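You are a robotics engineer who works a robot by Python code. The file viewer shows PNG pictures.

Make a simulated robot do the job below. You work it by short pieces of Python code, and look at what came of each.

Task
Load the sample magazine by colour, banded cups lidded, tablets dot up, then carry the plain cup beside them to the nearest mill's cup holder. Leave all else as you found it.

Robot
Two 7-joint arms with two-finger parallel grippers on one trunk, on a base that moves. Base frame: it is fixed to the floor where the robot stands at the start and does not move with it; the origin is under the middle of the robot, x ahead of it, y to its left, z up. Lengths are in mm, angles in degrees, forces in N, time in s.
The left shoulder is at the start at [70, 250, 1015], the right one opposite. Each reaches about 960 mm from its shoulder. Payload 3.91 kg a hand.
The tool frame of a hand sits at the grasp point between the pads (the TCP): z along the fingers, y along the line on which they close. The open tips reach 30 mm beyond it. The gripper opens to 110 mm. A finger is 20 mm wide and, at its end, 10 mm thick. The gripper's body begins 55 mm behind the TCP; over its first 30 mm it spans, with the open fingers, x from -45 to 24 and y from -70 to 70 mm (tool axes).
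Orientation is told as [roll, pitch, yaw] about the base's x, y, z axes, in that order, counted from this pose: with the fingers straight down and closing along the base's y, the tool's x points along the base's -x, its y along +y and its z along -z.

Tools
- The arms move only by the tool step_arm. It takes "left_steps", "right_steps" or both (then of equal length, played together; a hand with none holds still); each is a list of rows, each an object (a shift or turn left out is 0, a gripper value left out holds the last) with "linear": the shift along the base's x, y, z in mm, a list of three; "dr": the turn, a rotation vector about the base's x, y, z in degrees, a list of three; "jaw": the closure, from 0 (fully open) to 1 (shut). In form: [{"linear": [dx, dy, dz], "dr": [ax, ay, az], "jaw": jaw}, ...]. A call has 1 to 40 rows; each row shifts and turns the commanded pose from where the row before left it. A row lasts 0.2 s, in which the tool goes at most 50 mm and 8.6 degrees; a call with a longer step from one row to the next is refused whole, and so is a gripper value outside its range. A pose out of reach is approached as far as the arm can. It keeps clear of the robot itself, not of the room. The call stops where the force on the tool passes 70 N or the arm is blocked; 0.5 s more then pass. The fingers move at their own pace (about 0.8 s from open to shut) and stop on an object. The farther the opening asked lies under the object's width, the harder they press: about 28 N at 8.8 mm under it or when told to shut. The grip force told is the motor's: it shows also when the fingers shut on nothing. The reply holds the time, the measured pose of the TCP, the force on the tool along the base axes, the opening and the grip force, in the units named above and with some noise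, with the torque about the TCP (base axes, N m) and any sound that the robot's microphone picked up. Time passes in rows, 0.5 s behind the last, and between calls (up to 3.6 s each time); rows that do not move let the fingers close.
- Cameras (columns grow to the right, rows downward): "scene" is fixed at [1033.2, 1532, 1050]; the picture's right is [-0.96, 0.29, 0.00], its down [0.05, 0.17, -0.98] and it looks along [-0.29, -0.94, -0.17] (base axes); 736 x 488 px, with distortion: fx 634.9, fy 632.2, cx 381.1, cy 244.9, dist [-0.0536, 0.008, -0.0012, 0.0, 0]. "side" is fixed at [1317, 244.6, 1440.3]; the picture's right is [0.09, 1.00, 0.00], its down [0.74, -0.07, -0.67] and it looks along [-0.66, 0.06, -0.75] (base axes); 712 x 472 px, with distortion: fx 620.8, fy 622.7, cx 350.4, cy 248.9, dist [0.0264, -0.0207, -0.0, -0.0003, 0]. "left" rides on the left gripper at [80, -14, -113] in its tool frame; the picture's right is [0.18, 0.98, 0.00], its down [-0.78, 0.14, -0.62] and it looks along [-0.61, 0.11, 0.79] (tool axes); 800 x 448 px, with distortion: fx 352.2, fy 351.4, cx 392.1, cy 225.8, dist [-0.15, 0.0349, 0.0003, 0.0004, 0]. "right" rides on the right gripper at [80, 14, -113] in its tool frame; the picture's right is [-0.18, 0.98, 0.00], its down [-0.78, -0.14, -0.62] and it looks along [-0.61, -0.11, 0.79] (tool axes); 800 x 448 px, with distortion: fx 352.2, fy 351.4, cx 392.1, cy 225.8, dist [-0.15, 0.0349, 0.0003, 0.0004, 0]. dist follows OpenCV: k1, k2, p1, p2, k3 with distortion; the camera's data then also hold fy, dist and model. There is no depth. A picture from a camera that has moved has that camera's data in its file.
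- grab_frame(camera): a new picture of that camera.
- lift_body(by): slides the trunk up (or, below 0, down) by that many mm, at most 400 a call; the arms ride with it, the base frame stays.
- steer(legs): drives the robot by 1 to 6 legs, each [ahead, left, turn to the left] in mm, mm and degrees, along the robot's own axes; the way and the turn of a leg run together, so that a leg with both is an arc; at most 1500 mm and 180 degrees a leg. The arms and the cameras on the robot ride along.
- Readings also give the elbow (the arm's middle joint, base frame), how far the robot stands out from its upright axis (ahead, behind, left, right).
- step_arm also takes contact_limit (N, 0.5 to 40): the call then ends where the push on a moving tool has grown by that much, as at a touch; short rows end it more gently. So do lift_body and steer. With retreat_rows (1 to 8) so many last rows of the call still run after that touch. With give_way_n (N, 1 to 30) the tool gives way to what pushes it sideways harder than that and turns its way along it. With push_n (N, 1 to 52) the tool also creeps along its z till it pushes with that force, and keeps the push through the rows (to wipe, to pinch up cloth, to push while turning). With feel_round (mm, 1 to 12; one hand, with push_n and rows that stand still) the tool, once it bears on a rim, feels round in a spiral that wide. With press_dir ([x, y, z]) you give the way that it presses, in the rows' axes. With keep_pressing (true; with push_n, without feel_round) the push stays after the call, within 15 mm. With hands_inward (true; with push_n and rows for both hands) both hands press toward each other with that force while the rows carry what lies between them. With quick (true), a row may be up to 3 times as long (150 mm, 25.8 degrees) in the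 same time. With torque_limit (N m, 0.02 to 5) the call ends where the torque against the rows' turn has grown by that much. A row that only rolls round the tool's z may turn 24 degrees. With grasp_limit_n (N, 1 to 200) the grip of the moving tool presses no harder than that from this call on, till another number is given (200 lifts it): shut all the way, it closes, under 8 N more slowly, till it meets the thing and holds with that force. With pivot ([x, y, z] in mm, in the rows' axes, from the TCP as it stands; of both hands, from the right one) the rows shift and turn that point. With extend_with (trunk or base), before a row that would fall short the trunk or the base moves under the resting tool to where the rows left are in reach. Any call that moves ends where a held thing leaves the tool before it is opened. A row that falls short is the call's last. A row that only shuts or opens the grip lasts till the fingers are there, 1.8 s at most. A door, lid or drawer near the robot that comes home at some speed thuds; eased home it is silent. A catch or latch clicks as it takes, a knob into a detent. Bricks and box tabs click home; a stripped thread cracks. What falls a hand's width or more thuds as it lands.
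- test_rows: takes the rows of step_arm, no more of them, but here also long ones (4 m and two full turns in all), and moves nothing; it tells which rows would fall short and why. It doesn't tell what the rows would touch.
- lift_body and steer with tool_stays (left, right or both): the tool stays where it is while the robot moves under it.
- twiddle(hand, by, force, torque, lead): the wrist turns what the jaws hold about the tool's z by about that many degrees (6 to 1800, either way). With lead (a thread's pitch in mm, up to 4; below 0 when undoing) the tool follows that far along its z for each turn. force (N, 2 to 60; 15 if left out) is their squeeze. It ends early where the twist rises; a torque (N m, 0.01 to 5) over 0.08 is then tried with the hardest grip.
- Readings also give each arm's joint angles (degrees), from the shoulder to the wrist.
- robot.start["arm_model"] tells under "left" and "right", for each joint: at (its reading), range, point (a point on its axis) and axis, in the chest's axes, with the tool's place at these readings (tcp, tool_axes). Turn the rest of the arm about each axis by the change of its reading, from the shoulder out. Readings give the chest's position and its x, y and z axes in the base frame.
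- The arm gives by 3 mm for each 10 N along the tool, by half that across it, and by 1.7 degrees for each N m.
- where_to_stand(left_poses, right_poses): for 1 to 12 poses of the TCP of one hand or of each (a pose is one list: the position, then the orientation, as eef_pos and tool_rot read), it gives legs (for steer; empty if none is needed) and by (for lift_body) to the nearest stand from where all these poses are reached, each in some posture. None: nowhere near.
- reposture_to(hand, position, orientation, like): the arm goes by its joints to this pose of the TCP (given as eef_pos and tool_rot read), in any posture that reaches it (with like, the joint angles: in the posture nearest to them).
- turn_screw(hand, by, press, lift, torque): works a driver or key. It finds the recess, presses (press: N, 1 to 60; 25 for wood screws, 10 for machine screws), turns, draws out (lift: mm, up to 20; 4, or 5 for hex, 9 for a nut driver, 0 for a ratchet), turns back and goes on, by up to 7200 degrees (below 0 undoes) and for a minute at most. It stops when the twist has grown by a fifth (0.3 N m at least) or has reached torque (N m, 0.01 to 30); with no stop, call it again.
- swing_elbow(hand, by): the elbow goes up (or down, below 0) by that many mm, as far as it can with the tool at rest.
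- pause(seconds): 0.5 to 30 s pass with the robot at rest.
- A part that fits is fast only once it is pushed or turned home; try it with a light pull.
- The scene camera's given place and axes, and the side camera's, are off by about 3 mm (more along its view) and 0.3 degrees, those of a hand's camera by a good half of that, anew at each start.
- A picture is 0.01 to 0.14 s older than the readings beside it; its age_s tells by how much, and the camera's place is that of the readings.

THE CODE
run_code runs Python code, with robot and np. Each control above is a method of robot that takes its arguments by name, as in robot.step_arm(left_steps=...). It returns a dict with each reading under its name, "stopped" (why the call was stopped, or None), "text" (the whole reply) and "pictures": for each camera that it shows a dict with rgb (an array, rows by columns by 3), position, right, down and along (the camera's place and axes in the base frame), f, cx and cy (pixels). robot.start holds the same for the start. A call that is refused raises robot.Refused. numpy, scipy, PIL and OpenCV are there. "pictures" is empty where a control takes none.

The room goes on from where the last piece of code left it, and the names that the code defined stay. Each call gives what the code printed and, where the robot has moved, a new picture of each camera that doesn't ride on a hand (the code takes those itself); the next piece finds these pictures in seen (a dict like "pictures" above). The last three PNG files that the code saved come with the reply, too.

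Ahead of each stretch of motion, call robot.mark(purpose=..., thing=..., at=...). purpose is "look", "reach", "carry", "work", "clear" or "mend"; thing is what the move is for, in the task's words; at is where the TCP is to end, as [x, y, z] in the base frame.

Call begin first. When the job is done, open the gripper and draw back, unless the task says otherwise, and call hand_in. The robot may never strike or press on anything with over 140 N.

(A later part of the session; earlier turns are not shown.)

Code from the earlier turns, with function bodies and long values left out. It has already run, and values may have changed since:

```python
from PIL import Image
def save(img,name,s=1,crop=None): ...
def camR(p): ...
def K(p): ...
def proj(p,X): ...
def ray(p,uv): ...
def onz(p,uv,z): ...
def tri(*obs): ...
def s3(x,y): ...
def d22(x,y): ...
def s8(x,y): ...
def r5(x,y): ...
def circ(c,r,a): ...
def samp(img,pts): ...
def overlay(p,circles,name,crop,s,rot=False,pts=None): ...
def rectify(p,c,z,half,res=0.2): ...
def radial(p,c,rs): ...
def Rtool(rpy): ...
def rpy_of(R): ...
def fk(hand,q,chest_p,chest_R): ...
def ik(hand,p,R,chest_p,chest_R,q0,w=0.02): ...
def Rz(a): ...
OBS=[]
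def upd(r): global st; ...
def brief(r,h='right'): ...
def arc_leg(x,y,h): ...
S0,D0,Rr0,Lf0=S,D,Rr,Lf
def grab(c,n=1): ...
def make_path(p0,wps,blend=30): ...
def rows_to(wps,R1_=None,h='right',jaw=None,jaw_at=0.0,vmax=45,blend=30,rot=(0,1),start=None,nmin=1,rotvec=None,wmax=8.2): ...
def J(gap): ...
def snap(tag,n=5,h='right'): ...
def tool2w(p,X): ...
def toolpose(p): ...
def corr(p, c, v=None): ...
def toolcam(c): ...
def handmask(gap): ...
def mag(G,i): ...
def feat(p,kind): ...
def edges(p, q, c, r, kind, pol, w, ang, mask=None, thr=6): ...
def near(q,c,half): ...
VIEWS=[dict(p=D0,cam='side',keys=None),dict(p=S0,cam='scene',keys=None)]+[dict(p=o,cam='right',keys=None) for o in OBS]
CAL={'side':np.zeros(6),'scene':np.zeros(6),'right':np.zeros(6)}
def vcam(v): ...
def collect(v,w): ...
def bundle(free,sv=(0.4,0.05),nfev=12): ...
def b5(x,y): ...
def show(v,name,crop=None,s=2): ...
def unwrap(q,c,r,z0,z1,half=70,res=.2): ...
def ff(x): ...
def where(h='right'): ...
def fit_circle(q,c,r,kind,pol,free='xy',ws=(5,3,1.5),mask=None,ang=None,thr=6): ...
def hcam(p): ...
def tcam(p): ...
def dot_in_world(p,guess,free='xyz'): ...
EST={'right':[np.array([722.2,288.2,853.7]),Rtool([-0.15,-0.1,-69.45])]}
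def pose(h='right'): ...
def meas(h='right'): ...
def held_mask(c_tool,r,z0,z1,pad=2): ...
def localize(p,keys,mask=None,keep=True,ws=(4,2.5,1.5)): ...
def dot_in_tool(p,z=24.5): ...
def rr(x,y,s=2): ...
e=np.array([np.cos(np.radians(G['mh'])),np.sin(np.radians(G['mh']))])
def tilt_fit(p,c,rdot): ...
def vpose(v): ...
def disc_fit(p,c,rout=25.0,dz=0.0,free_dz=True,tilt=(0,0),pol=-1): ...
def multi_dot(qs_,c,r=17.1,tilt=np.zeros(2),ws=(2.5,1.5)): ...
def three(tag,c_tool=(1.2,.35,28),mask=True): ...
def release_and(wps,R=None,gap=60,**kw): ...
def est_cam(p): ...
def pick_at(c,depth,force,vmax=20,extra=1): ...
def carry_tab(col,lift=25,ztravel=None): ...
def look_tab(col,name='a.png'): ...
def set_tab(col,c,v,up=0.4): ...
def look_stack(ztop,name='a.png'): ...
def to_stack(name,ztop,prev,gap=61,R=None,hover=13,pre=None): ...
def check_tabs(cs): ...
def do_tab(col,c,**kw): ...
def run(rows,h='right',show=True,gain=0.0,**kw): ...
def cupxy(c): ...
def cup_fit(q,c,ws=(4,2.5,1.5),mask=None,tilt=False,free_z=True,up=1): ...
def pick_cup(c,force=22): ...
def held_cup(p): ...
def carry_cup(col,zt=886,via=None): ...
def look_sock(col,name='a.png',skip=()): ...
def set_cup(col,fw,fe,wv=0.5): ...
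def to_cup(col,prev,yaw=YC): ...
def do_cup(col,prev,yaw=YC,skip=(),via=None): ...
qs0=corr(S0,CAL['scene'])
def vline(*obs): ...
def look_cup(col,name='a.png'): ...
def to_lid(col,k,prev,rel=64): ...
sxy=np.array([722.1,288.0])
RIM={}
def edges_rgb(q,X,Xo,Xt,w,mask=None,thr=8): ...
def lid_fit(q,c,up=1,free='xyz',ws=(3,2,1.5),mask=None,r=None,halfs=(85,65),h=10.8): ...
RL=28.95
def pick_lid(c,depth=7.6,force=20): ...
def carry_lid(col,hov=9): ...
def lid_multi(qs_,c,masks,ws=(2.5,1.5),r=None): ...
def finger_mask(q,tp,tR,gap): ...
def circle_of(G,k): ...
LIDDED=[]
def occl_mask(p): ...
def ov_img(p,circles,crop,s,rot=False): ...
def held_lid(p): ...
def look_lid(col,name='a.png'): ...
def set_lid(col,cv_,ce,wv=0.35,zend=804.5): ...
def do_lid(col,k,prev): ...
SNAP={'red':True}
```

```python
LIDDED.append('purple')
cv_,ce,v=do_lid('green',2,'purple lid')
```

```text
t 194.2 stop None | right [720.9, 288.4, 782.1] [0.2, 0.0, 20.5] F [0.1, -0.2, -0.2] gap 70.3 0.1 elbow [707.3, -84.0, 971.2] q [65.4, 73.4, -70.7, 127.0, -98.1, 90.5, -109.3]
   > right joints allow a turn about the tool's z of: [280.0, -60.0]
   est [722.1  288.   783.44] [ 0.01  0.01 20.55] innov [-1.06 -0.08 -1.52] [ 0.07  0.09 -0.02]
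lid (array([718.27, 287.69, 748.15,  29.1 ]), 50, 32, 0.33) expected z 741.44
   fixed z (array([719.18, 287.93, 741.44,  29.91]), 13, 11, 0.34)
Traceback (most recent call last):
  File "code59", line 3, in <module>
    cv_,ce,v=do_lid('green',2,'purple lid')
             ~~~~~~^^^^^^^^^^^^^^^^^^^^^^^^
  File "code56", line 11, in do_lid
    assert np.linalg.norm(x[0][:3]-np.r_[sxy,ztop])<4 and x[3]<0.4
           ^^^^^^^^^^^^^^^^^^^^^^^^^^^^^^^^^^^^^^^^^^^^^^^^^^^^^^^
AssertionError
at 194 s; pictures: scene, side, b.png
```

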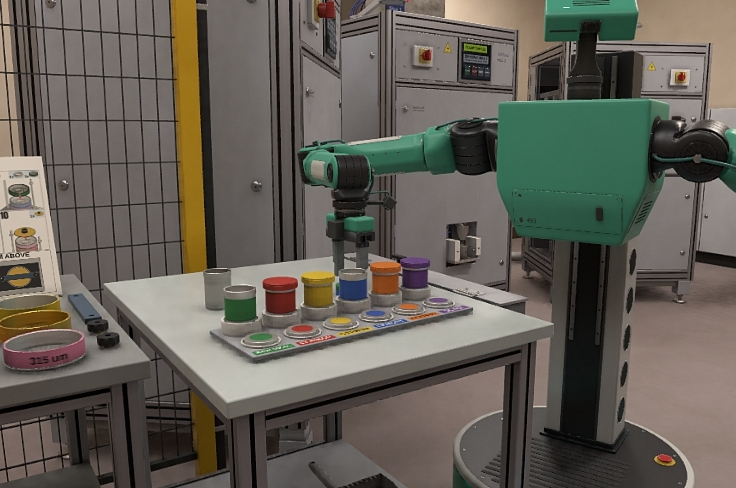

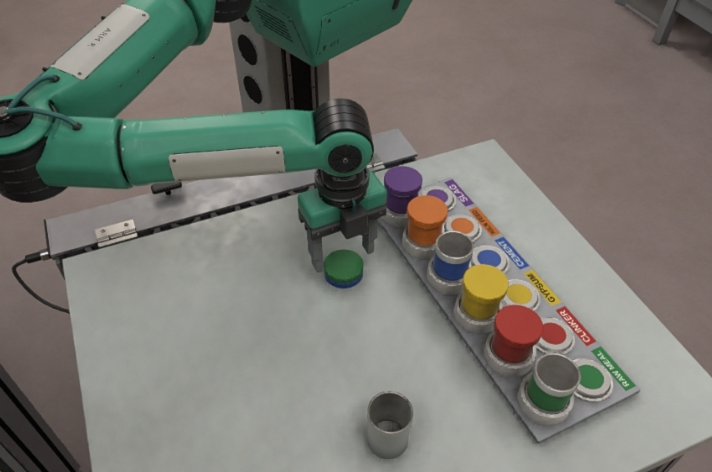

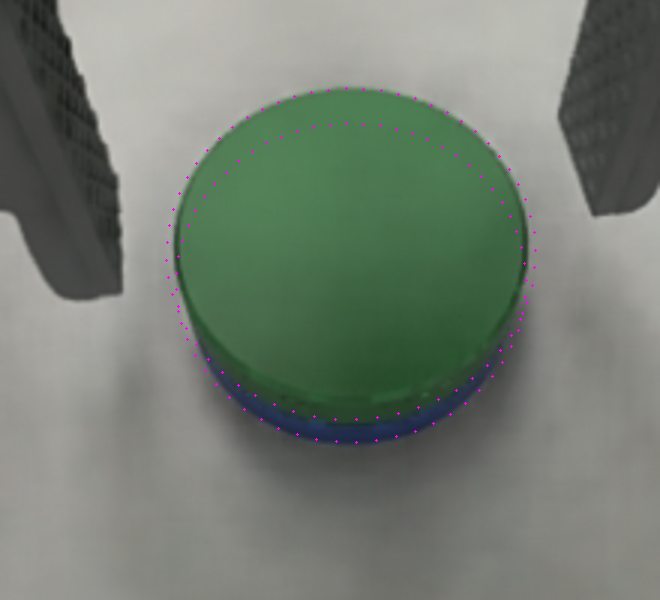

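```python
def finish_lid(col,ztop,hh):
    p=snap('over %s lid'%col);qh=est_cam(p)
    x=lid_fit(qh,np.r_[sxy,ztop],free='xyz',ws=(4,2,1.5),r=29.1,h=hh);print('lid',x,'expected z',ztop)
    xf=lid_fit(qh,np.r_[x[0][:2],ztop],free='xyr',ws=(2,1.5),h=hh);print('   fixed z',xf)
    Image.fromarray(ov_img(qh,[(x[0][:3],RL),(x[0][:3]-[0,0,11],RL)],(290,40,510,240),3,True)).save('b.png')
    assert np.linalg.norm(x[0][:3]-np.r_[sxy,ztop])<4 and x[3]<0.4
    c=(x[0][:3]+xf[0][:3])/2
    pick_lid(c,7.2); carry_lid(col)
    cv_,ce,v=look_lid(col,'c.png'); assert np.linalg.norm(cv_[:2]-RIM[col][:2])<3.5 and np.linalg.norm(cv_-ce)<3.2
    r=set_lid(col,cv_,ce); SNAP[col]='snap' in r['text']
    return look_lid(col,'a.png')
cv_,ce,v=finish_lid('green',741.44,21.8)
```

```text
lid (array([722.96, 288.59, 741.94,  29.1 ]), 57, 44, 0.1) expected z 741.44
   fixed z (array([723.2 , 288.64, 741.44,  29.2 ]), 57, 44, 0.11)
t 195.9 stop None | right [722.3, 287.7, 765.2] [-0.1, 0.1, 20.5] F [-0.1, -0.1, 0.1] gap 57.8 18.4 elbow [705.2, -83.2, 965.0] q [63.8, 73.3, -70.8, 126.5, -99.4, 89.5, -109.7]
   > right joints allow a turn about the tool's z of: [280.0, -60.0]
   est [723.18 288.36 764.49] [-0.    0.03 20.54] innov [-0.7  -1.11  1.3 ] [-0.15  0.08 -0.06]
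t 200.1 stop None | right [961.2, 519.9, 844.7] [-0.2, 0.1, 20.5] F [-0.5, -0.4, -0.4] gap 57.8 18.4 elbow [769.1, 205.1, 982.6] q [83.6, 31.1, -71.3, 56.0, -103.3, 99.5, -138.9]
   > right joints allow a turn about the tool's z of: [320.0, -30.0]
   est [962.29 518.53 845.6 ] [-0.02  0.02 20.54] innov [-1.61  1.38  0.12] [-0.18  0.09 -0.03]
   loc [960.24 518.88 846.38] [-0.17  0.25 20.58] n 108 res 0.19 v [ 0.1  -0.86 -0.32 -0.12  0.01  0.05] vs est [-2.05  0.35  0.78]
hand only [-0.64  0.14 23.56] along -1.26 cross 1.13 z 822.82 
3 cams (array([960.5 , 519.06, 823.13,  29.09,  28.89,  28.96]), [98, 58, 23], 0.13) [-0.41  0.15 23.25] along -1.48 cross 1.13 z 823.13 
commanded along 0.40 cross 0.14 z 822.35
d [  0.6   -0.3  -18.32]
t 201.7 stop None | right [961.5, 519.2, 828.7] [-0.1, 0.1, 20.6] F [-0.5, 0.5, 2.1] gap 57.8 18.6 elbow [766.9, 203.5, 975.4] q [82.3, 31.2, -71.6, 55.7, -103.5, 97.9, -139.3]
   > right joints allow a turn about the tool's z of: [320.0, -30.0]
   > heard: snap
   est [962.89 518.23 827.28] [-0.03  0.03 20.55] innov [-1.18  0.95  1.25] [-0.07  0.06  0.03]
   loc [961.92 518.23 828.65] [-0.07  0.13 20.56] n 100 res 0.20 v [ 0.01 -0.85  0.31 -0.04 -0.    0.  ] vs est [-0.96  0.    1.37]
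hand only [-0.4   0.18 23.29] along -0.10 cross 0.00 z 805.36 
3 cams (array([962.07, 518.44, 805.54,  29.14,  28.99,  29.26]), [83, 62, 17], 0.11) [-0.26  0.17 23.11] along -0.24 cross -0.01 z 805.54 
commanded along 0.70 cross -0.33 z 804.17
at 202 s; pictures: scene, side, b.png, c.png, a.png
```

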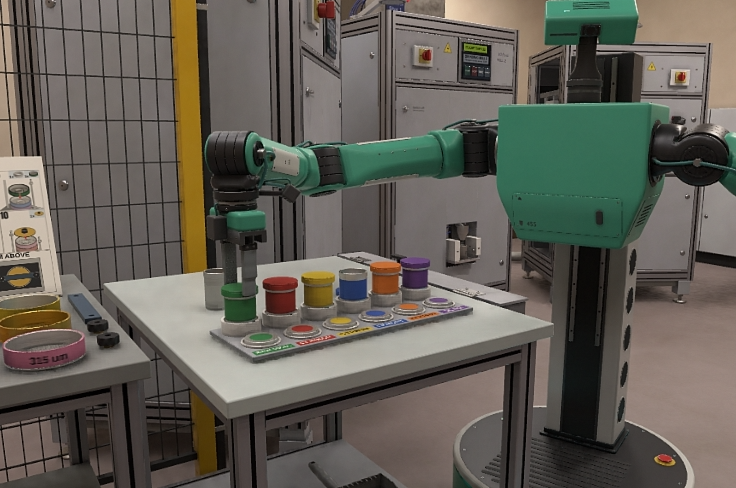

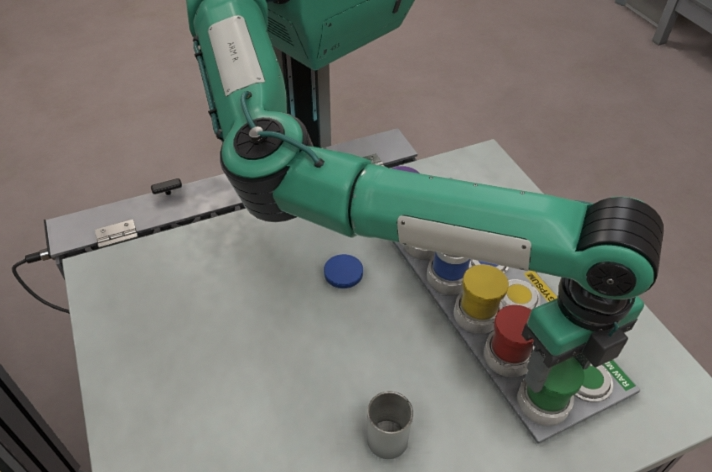

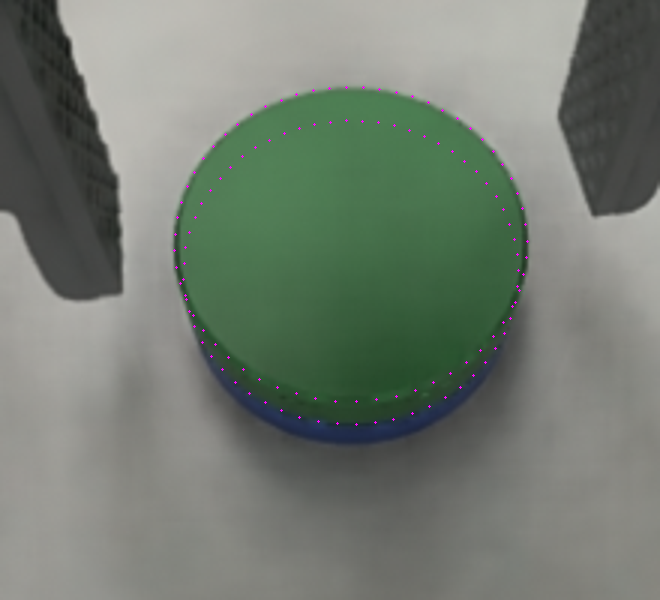

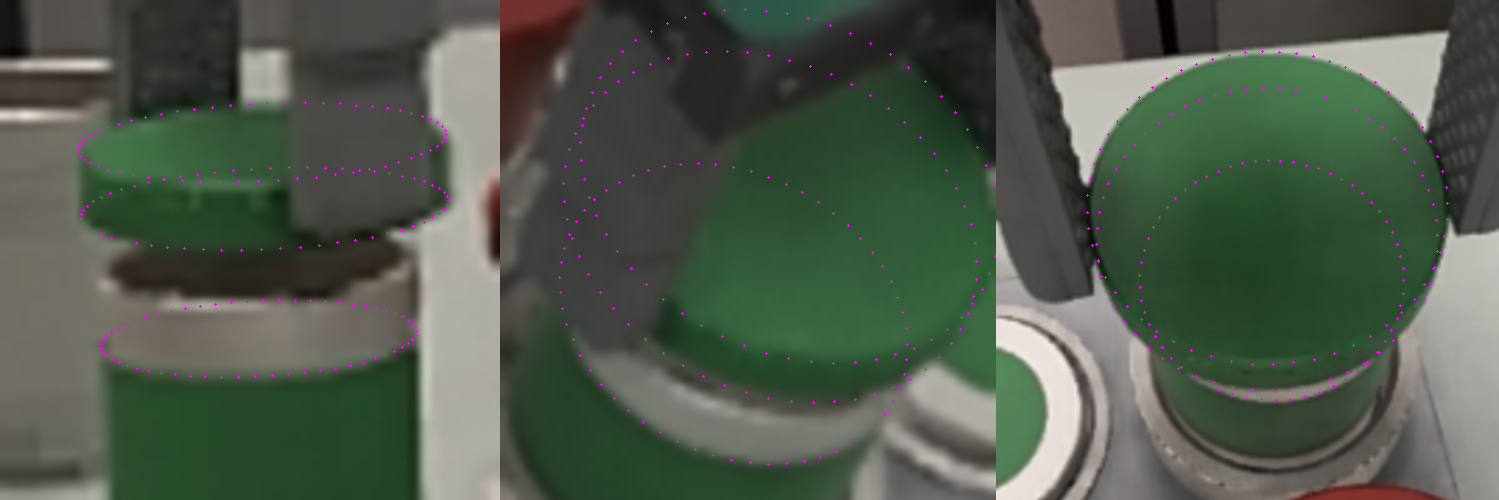

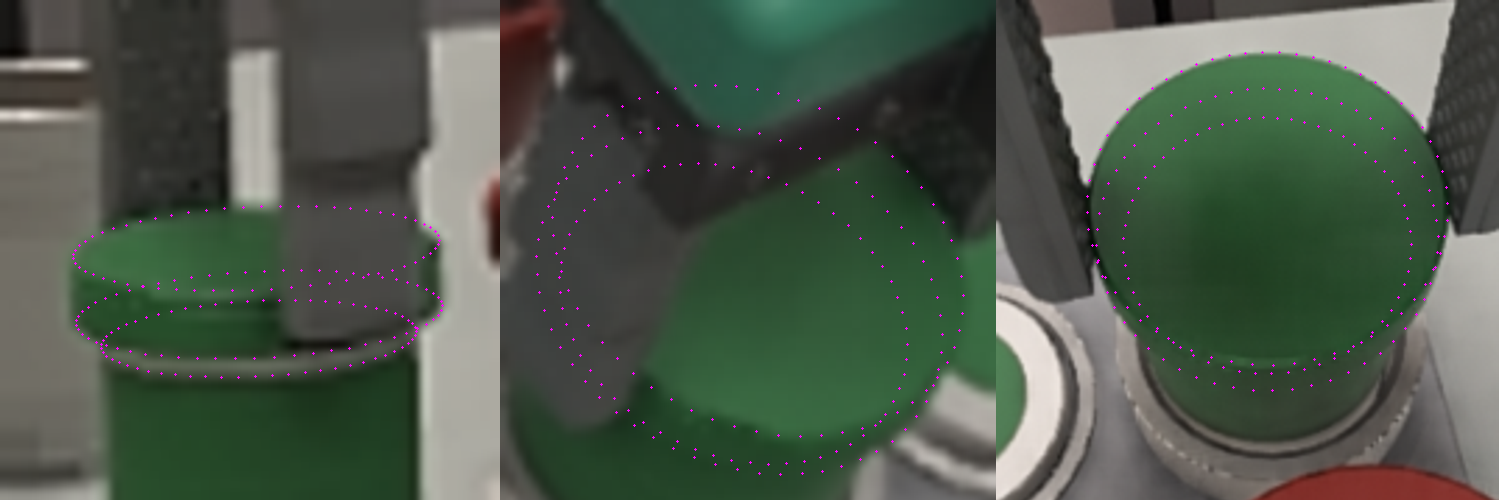

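```python
LIDDED.append('green')
zt_=to_lid('blue',1,'green lid',rel=70)
cv_,ce,v=finish_lid('blue',zt_,10.8)
```

```text
t 205.7 stop None | right [720.2, 287.7, 773.4] [0.0, -0.1, 20.4] F [-0.2, 0.5, -0.1] gap 70.0 0.1 elbow [707.3, -84.5, 961.8] q [62.9, 73.2, -68.4, 127.1, -98.9, 90.9, -109.3]
   > right joints allow a turn about the tool's z of: [280.0, -60.0]
   est [722.1  288.   772.47] [-0.01 -0.02 20.53] innov [-1.76 -0.64  1.08] [-0.02 -0.16 -0.15]
lid (array([723.71, 289.11, 729.81,  29.1 ]), 57, 44, 0.1) expected z 730.47
   fixed z (array([723.37, 289.06, 730.47,  28.97]), 57, 44, 0.11)
t 207.6 stop None | right [722.0, 288.1, 753.3] [-0.2, 0.2, 20.5] F [0.8, 0.8, -0.6] gap 57.9 17.0 elbow [707.0, -82.3, 957.9] q [63.6, 73.0, -72.1, 126.1, -100.5, 88.5, -109.6]
   > right joints allow a turn about the tool's z of: [280.0, -60.0]
   est [723.63 288.84 752.94] [-0.04  0.   20.52] innov [-1.62 -0.75  0.23] [-0.26  0.08 -0.04]
t 210.7 stop None | right [753.8, 441.1, 844.6] [-0.2, 0.2, 20.5] F [0.5, 0.1, 1.0] gap 57.2 15.4 elbow [771.0, 76.3, 966.9] q [79.6, 49.7, -72.8, 108.0, -93.7, 100.8, -104.7]
   > right joints allow a turn about the tool's z of: [280.0, -60.0]
   est [754.27 440.23 845.6 ] [-0.03  0.02 20.54] innov [-0.59  0.05 -1.1 ] [-0.27  0.07 -0.05]
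   loc [753.91 439.59 845.27] [-0.22  0.05 20.58] n 147 res 0.21 v [ 0.27 -0.09  0.79  0.05 -0.05  0.08] vs est [-0.36 -0.64 -0.33]
hand only [-0.66  0.22 22.04] along 0.08 cross -0.34 z 823.23 
3 cams (array([754.2 , 439.87, 823.7 ,  29.07,  28.94,  28.93]), [99, 67, 38], 0.17) [-0.39  0.24 21.58] along -0.19 cross -0.32 z 823.70 
commanded along 0.38 cross 0.22 z 824.02
d [  0.03  -0.03 -19.6 ]
t 212.6 stop None | right [752.9, 440.8, 827.3] [-0.2, 0.2, 20.5] F [0.0, 0.1, 1.4] gap 57.2 14.9 elbow [764.8, 75.0, 961.2] q [78.0, 49.8, -73.5, 108.1, -95.3, 99.3, -104.9]
   > right joints allow a turn about the tool's z of: [280.0, -60.0]
   est [754.3  440.21 826.  ] [-0.06  0.04 20.54] innov [-1.26  0.92  0.86] [-0.17  0.03 -0.02]
   loc [753.56 439.98 826.91] [-0.27  0.02 20.61] n 140 res 0.20 v [ 0.33 -1.37  0.47 -0.1  -0.04  0.06] vs est [-0.73 -0.23  0.91]
hand only [-0.47  0.27 21.86] along -0.29 cross 0.17 z 805.05 
3 cams (array([753.66, 440.2 , 805.6 ,  29.05,  29.57,  28.88]), [76, 59, 49], 0.12) [-0.17  0.27 21.31] along -0.59 cross 0.18 z 805.60 
commanded along 0.17 cross 0.22 z 804.69
at 213 s; pictures: scene, side, b.png, c.png, a.png
```

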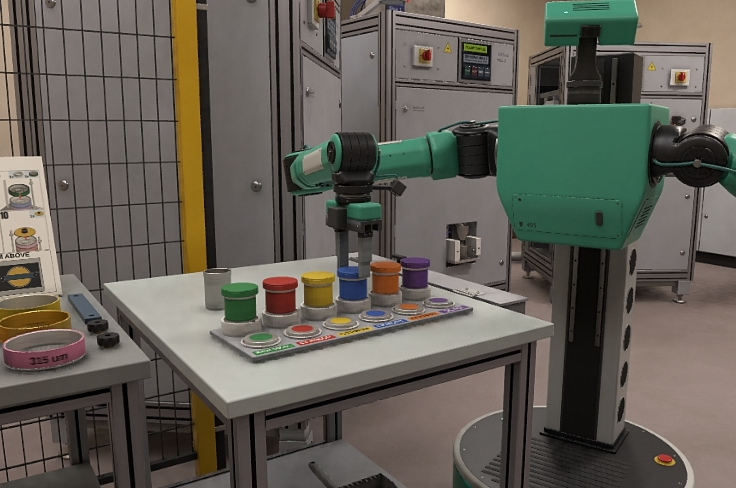

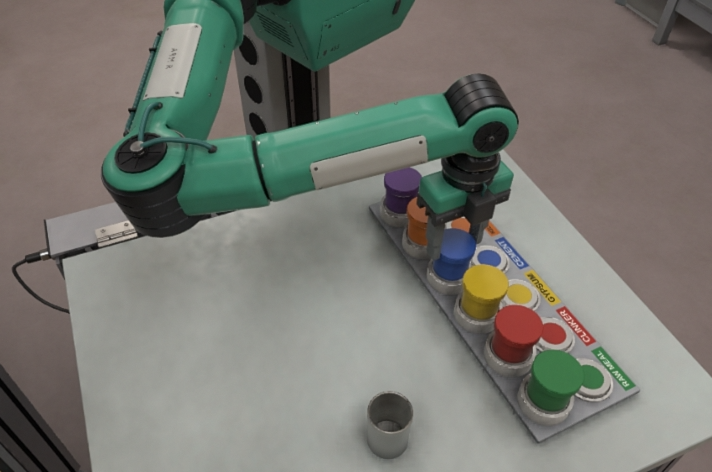

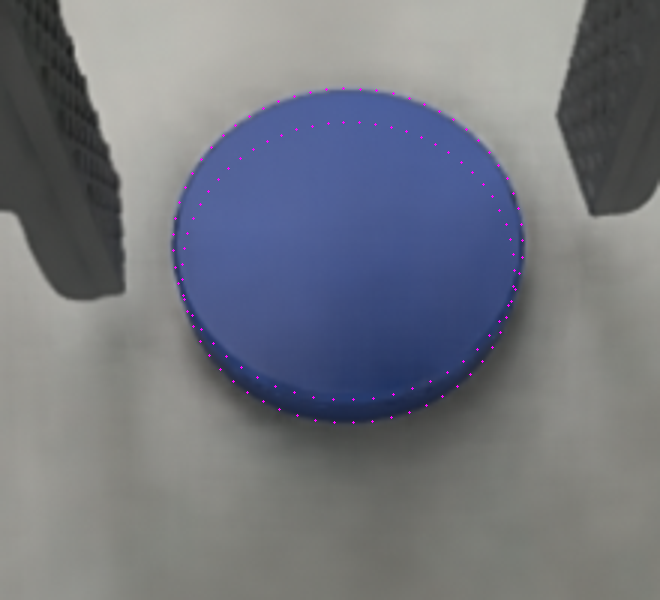

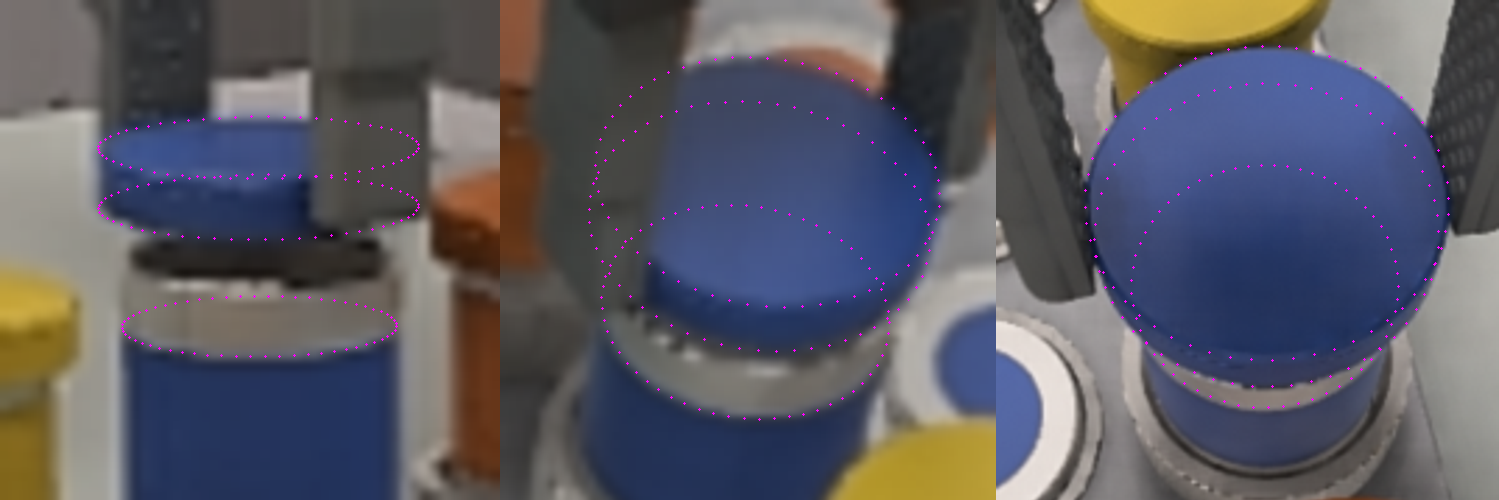

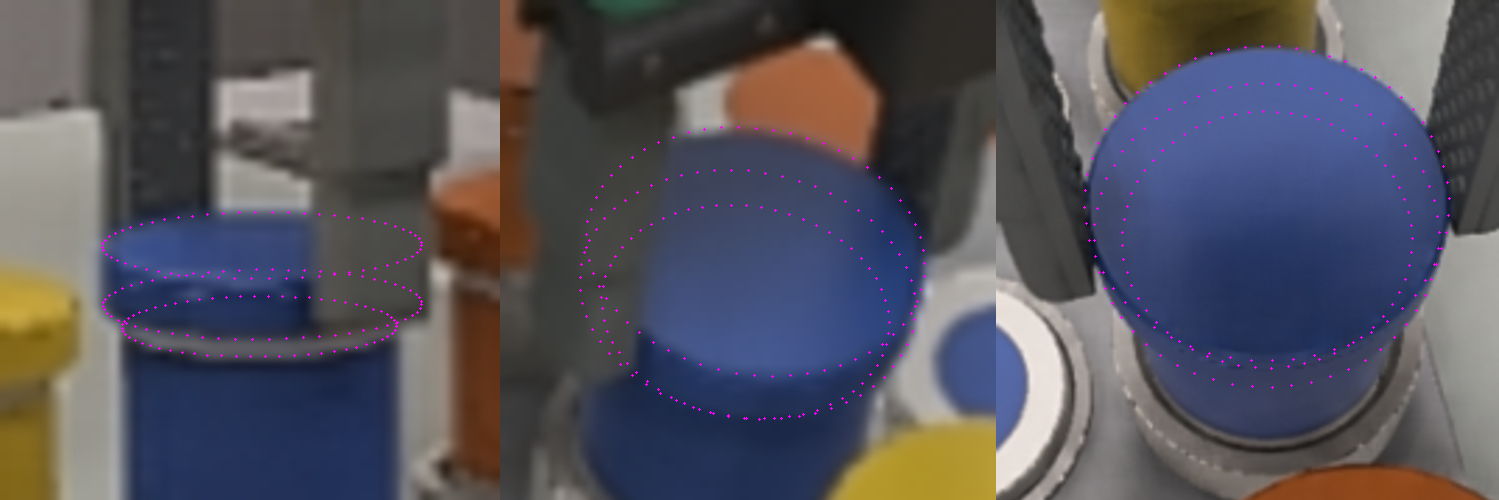

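```python
robot.mark(purpose='work',thing='blue lid',at=[754,440,825])
r=run([{'linear':[0,0,-0.7]},{'linear':[0,0,-0.7]}]);SNAP['blue']='snap' in r['text'];print(SNAP)
```

```text
t 213.2 stop None | right [752.9, 441.0, 827.5] [-0.2, 0.1, 20.5] F [-0.3, -0.8, 7.1] gap 57.2 15.3 elbow [764.8, 75.0, 961.2] q [77.9, 49.8, -73.5, 108.1, -95.3, 99.2, -105.0]
   > right joints allow a turn about the tool's z of: [280.0, -60.0]
   > heard: snap
   est [754.3  440.21 824.6 ] [-0.07  0.03 20.54] innov [-1.26  1.08  2.45] [-0.09 -0.05 -0.02]
{'red': True, 'yellow': True, 'orange': True, 'purple': True, 'green': True, 'blue': True}
at 213 s; pictures: scene, side
```

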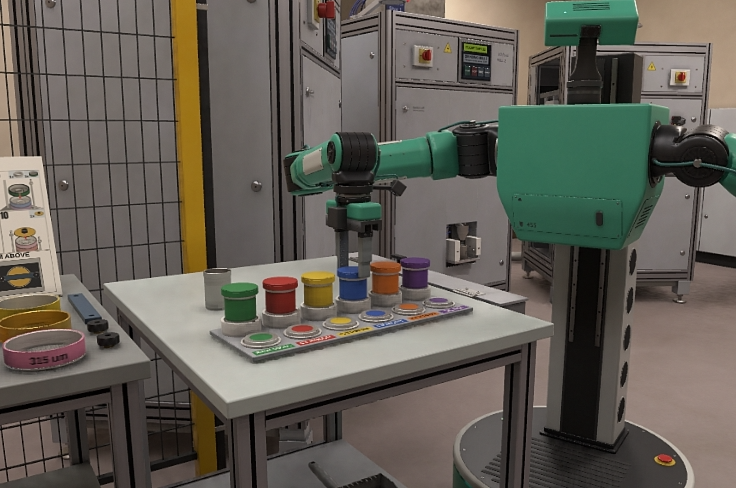

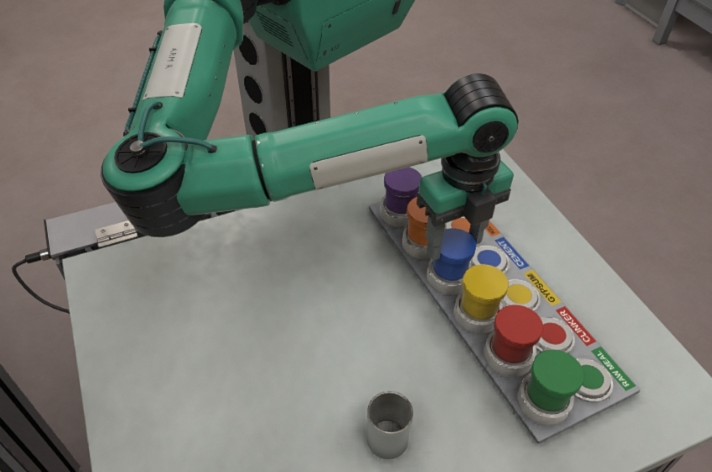

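```python
print([ (i,o['tag']) for i,o in enumerate(OBS)])
def byt(t,k=0): return [o for o in OBS if o['tag']==t][k]
Q={'start':corr(Rr0,CAL['right']),'way':vcam(VIEWS[3]),'slip':hcam(byt('after slip')),'rt':est_cam(byt('over red tab')),'os':vcam(VIEWS[4])}
def zoom(q,crop,s,rot=True,gam=1.0,grid=True):
    img=np.clip(q['rgb'],0,255); img=img[::-1,::-1] if rot else img
    img=255*(img/255)**gam
    im=Image.fromarray(img.astype(np.uint8)).crop(crop);return np.array(im.resize((int(im.width*s),int(im.height*s)),Image.BICUBIC))
Image.fromarray(zoom(Q['start'],(670,190,800,320),9,gam=.7)).save('a.png')
Image.fromarray(zoom(Q['way'],(720,100,800,230),9,gam=.7)).save('b.png')
Image.fromarray(zoom(Q['slip'],(660,0,800,100),10,gam=.8)).save('c.png')
```

```text
[(0, 'start'), (1, 'way'), (2, 'overstack'), (3, 'at green tab'), (4, 'grip green'), (5, 'over green ring'), (6, 'green set'), (7, 'green set2'), (8, 'green set3'), (9, 'over orange tab'), (10, 'tab orange'), (11, 'tab orange'), (12, 'over stack'), (13, 'tab yellow'), (14, 'tab yellow'), (15, 'over stack'), (16, 'tab purple'), (17, 'tab purple'), (18, 'over stack'), (19, 'tab blue'), (20, 'tab blue'), (21, 'tab blue'), (22, 'over red tab'), (23, 'tab red'), (24, 'after slip'), (25, 'over red tab2'), (26, 'grip red'), (27, 'lift red'), (28, 'tab red'), (29, 'tab red'), (30, 'over green cup'), (31, 'grip cup'), (32, 'sock green'), (33, 'sock green'), (34, 'over red cup'), (35, 'sock red'), (36, 'sock red'), (37, 'over yellow cup'), (38, 'sock yellow'), (39, 'sock yellow'), (40, 'over blue cup'), (41, 'sock blue'), (42, 'sock blue'), (43, 'over orange cup'), (44, 'sock orange'), (45, 'sock orange'), (46, 'over purple cup'), (47, 'sock purple'), (48, 'sock purple'), (49, 'over red lid'), (50, 'grip lid'), (51, 'lid over red'),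 (52, 'lid red'), (53, 'lid red'), (54, 'over yellow lid'), (55, 'lid yellow'), (56, 'lid yellow'), (57, 'over orange lid'), (58, 'lid orange'), (59, 'lid orange'), (60, 'over purple lid'), (61, 'lid purple'), (62, 'lid purple'), (63, 'over green lid'), (64, 'over green lid'), (65, 'lid green'), (66, 'lid green'), (67, 'over blue lid'), (68, 'lid blue'), (69, 'lid blue')]
at 213 s; pictures: a.png, b.png, c.png
```

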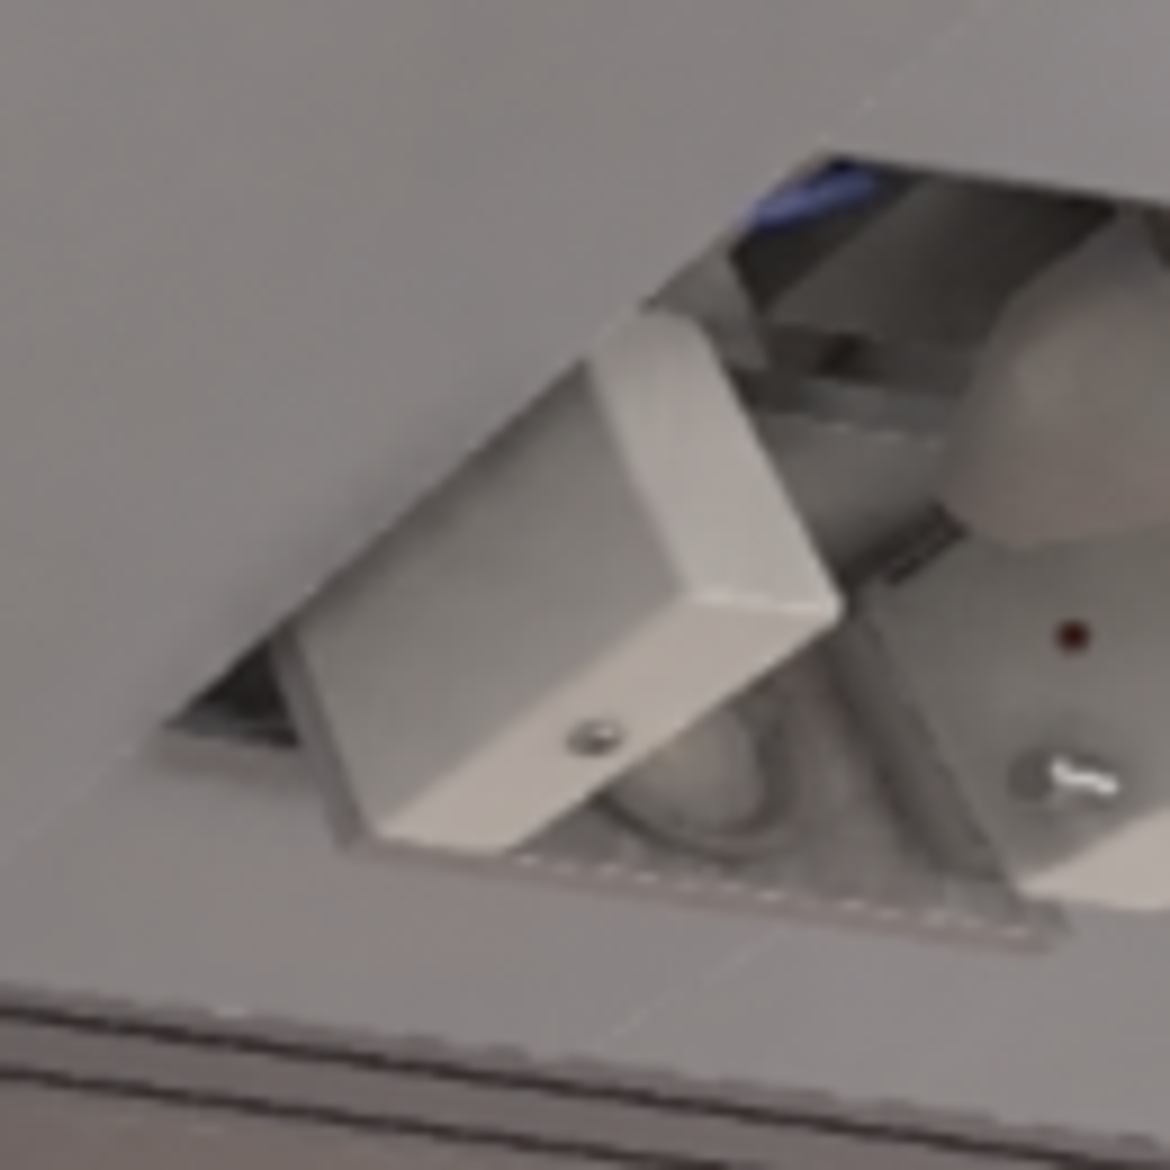

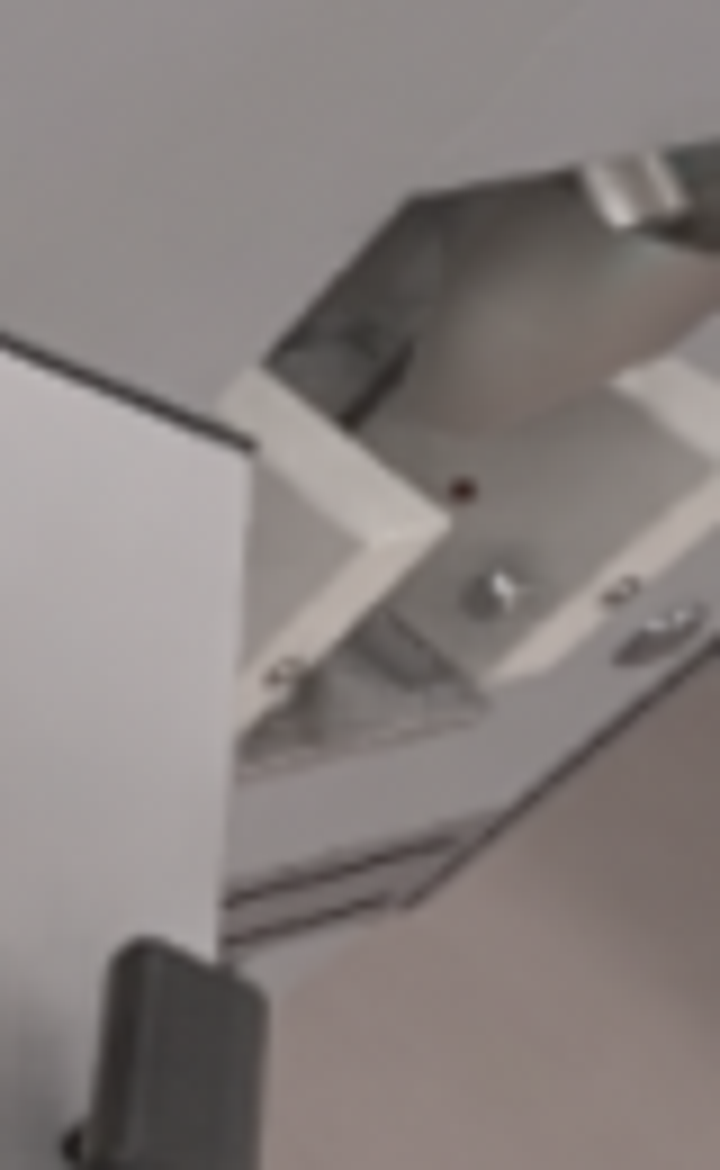

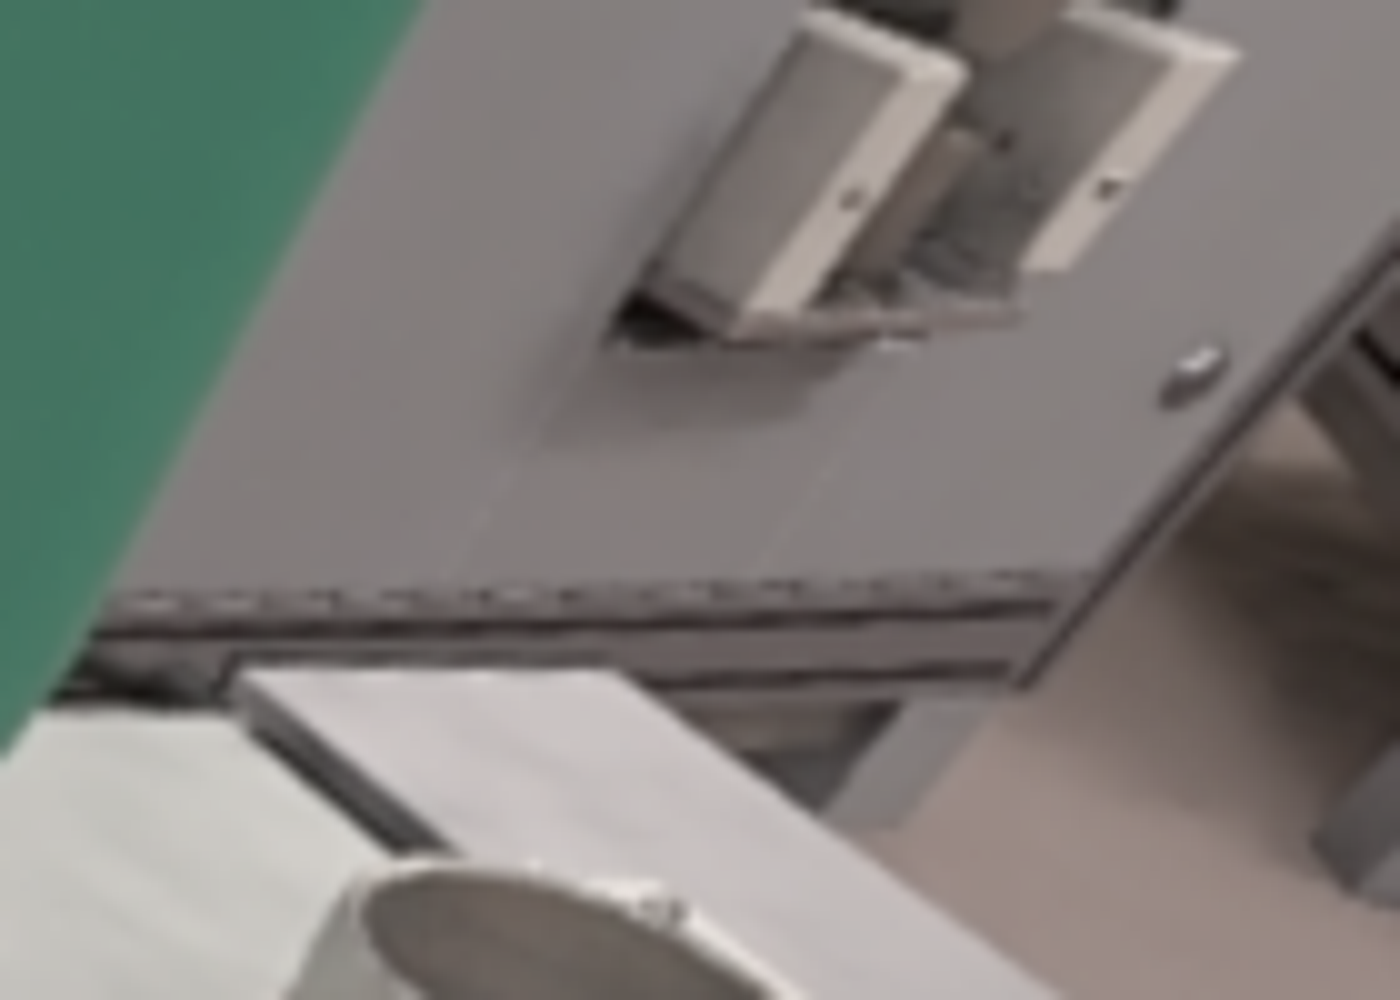

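```python
def zp(crop,s,x,y): return (799-((x+.5)/s-.5+crop[0]),447-((y+.5)/s-.5+crop[1]))
zA=lambda x,y:zp((670,190),9,x,y);zB=lambda x,y:zp((720,100),9,x,y);zC=lambda x,y:zp((660,0),10,x,y)
M1={}
for nm,a,b in [('Ltop outer',zA(690,595),zB(372,543)),('Ltop inner',zA(842,607),zB(450,522)),('open TL',zA(828,150),zB(412,195)),('screwL',zA(595,737),zB(285,672)),('red dot',zA(1072,634),zB(462,489)),('ball',zA(1070,778),zB(497,592)),('Rbot inner',zA(1015,888),zB(487,680)),('floor FR',zA(1065,932),zB(487,712))]:
    X,er=tri((Q['start'],a),(Q['way'],b));M1[nm]=X;print(nm,X,er)
M2={}
for nm,a,b in [('Ltop outer',s8(278,405),zC(905,72)),('Ltop inner',s8(318,402),zC(968,70)),('Rtop inner',s8(447,385),zC(1178,60)),('Rtop outer',s8(487,380),zC(1240,55)),('screwL',s8(302,491),zC(852,197)),('screwR',s8(470,466),zC(1108,187)),('red dot',s8(400,452),zC(1003,139)),('Rbot inner',s8(450,523),zC(1025,270)),('floor FR',s8(478,544),zC(1022,315)),('floor FL',s8(278,577),zC(735,328)),('open BL',s8(209,621),zC(605,348)),('lock',s8(652,577),zC(1195,375))]:
    X,er=tri((qs0,a),(Q['slip'],b));M2[nm]=X;print(nm,X,er)
Image.fromarray(zoom(Q['os'],(650,0,800,110),8,gam=.8)).save('a.png')
Sx=grab('scene',16);Image.fromarray(zoom(Sx,(438,215,492,275),18,False,gam=.65)).save('b.png')
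```

```text
Ltop outer [ 529.84 -631.77  500.95] [0.1, 0.1]
Ltop inner [ 518.78 -666.19  501.14] [0.7, 0.7]
open TL [ 583.35 -638.5   584.31] [0.4, 0.4]
screwL [ 521.61 -647.14  448.57] [0.3, 0.3]
red dot [ 517.58 -793.12  452.63] [0.2, 0.2]
ball [ 489.98 -783.32  434.82] [0.3, 0.3]
Rbot inner [ 473.86 -772.73  414.32] [0.1, 0.1]
floor FR [ 465.34 -808.68  389.24] [1.8, 1.8]
Ltop outer [ -257.74 -1421.77   511.51] [1.5, 1.5]
Ltop inner [ -291.07 -1433.76   510.78] [0.7, 0.7]
Rtop inner [ -399.89 -1471.42   511.17] [0.6, 0.6]
Rtop outer [ -439.48 -1493.57   509.15] [0.8, 0.8]
screwL [ -283.96 -1438.83   453.22] [0.8, 0.8]
screwR [ -428.93 -1492.95   453.04] [0.7, 0.7]
red dot [ -395.98 -1531.87   458.19] [1.4, 1.4]
Rbot inner [ -406.15 -1472.75   420.27] [1.8, 1.8]
floor FR [ -436.67 -1494.15   397.58] [1.0, 1.0]
floor FL [ -259.26 -1418.99   399.53] [1.2, 1.2]
open BL [ -227.22 -1452.7    368.82] [2.1, 2.1]
lock [ -633.1  -1618.9    340.26] [0.3, 0.3]
at 213 s; pictures: a.png, b.png
```

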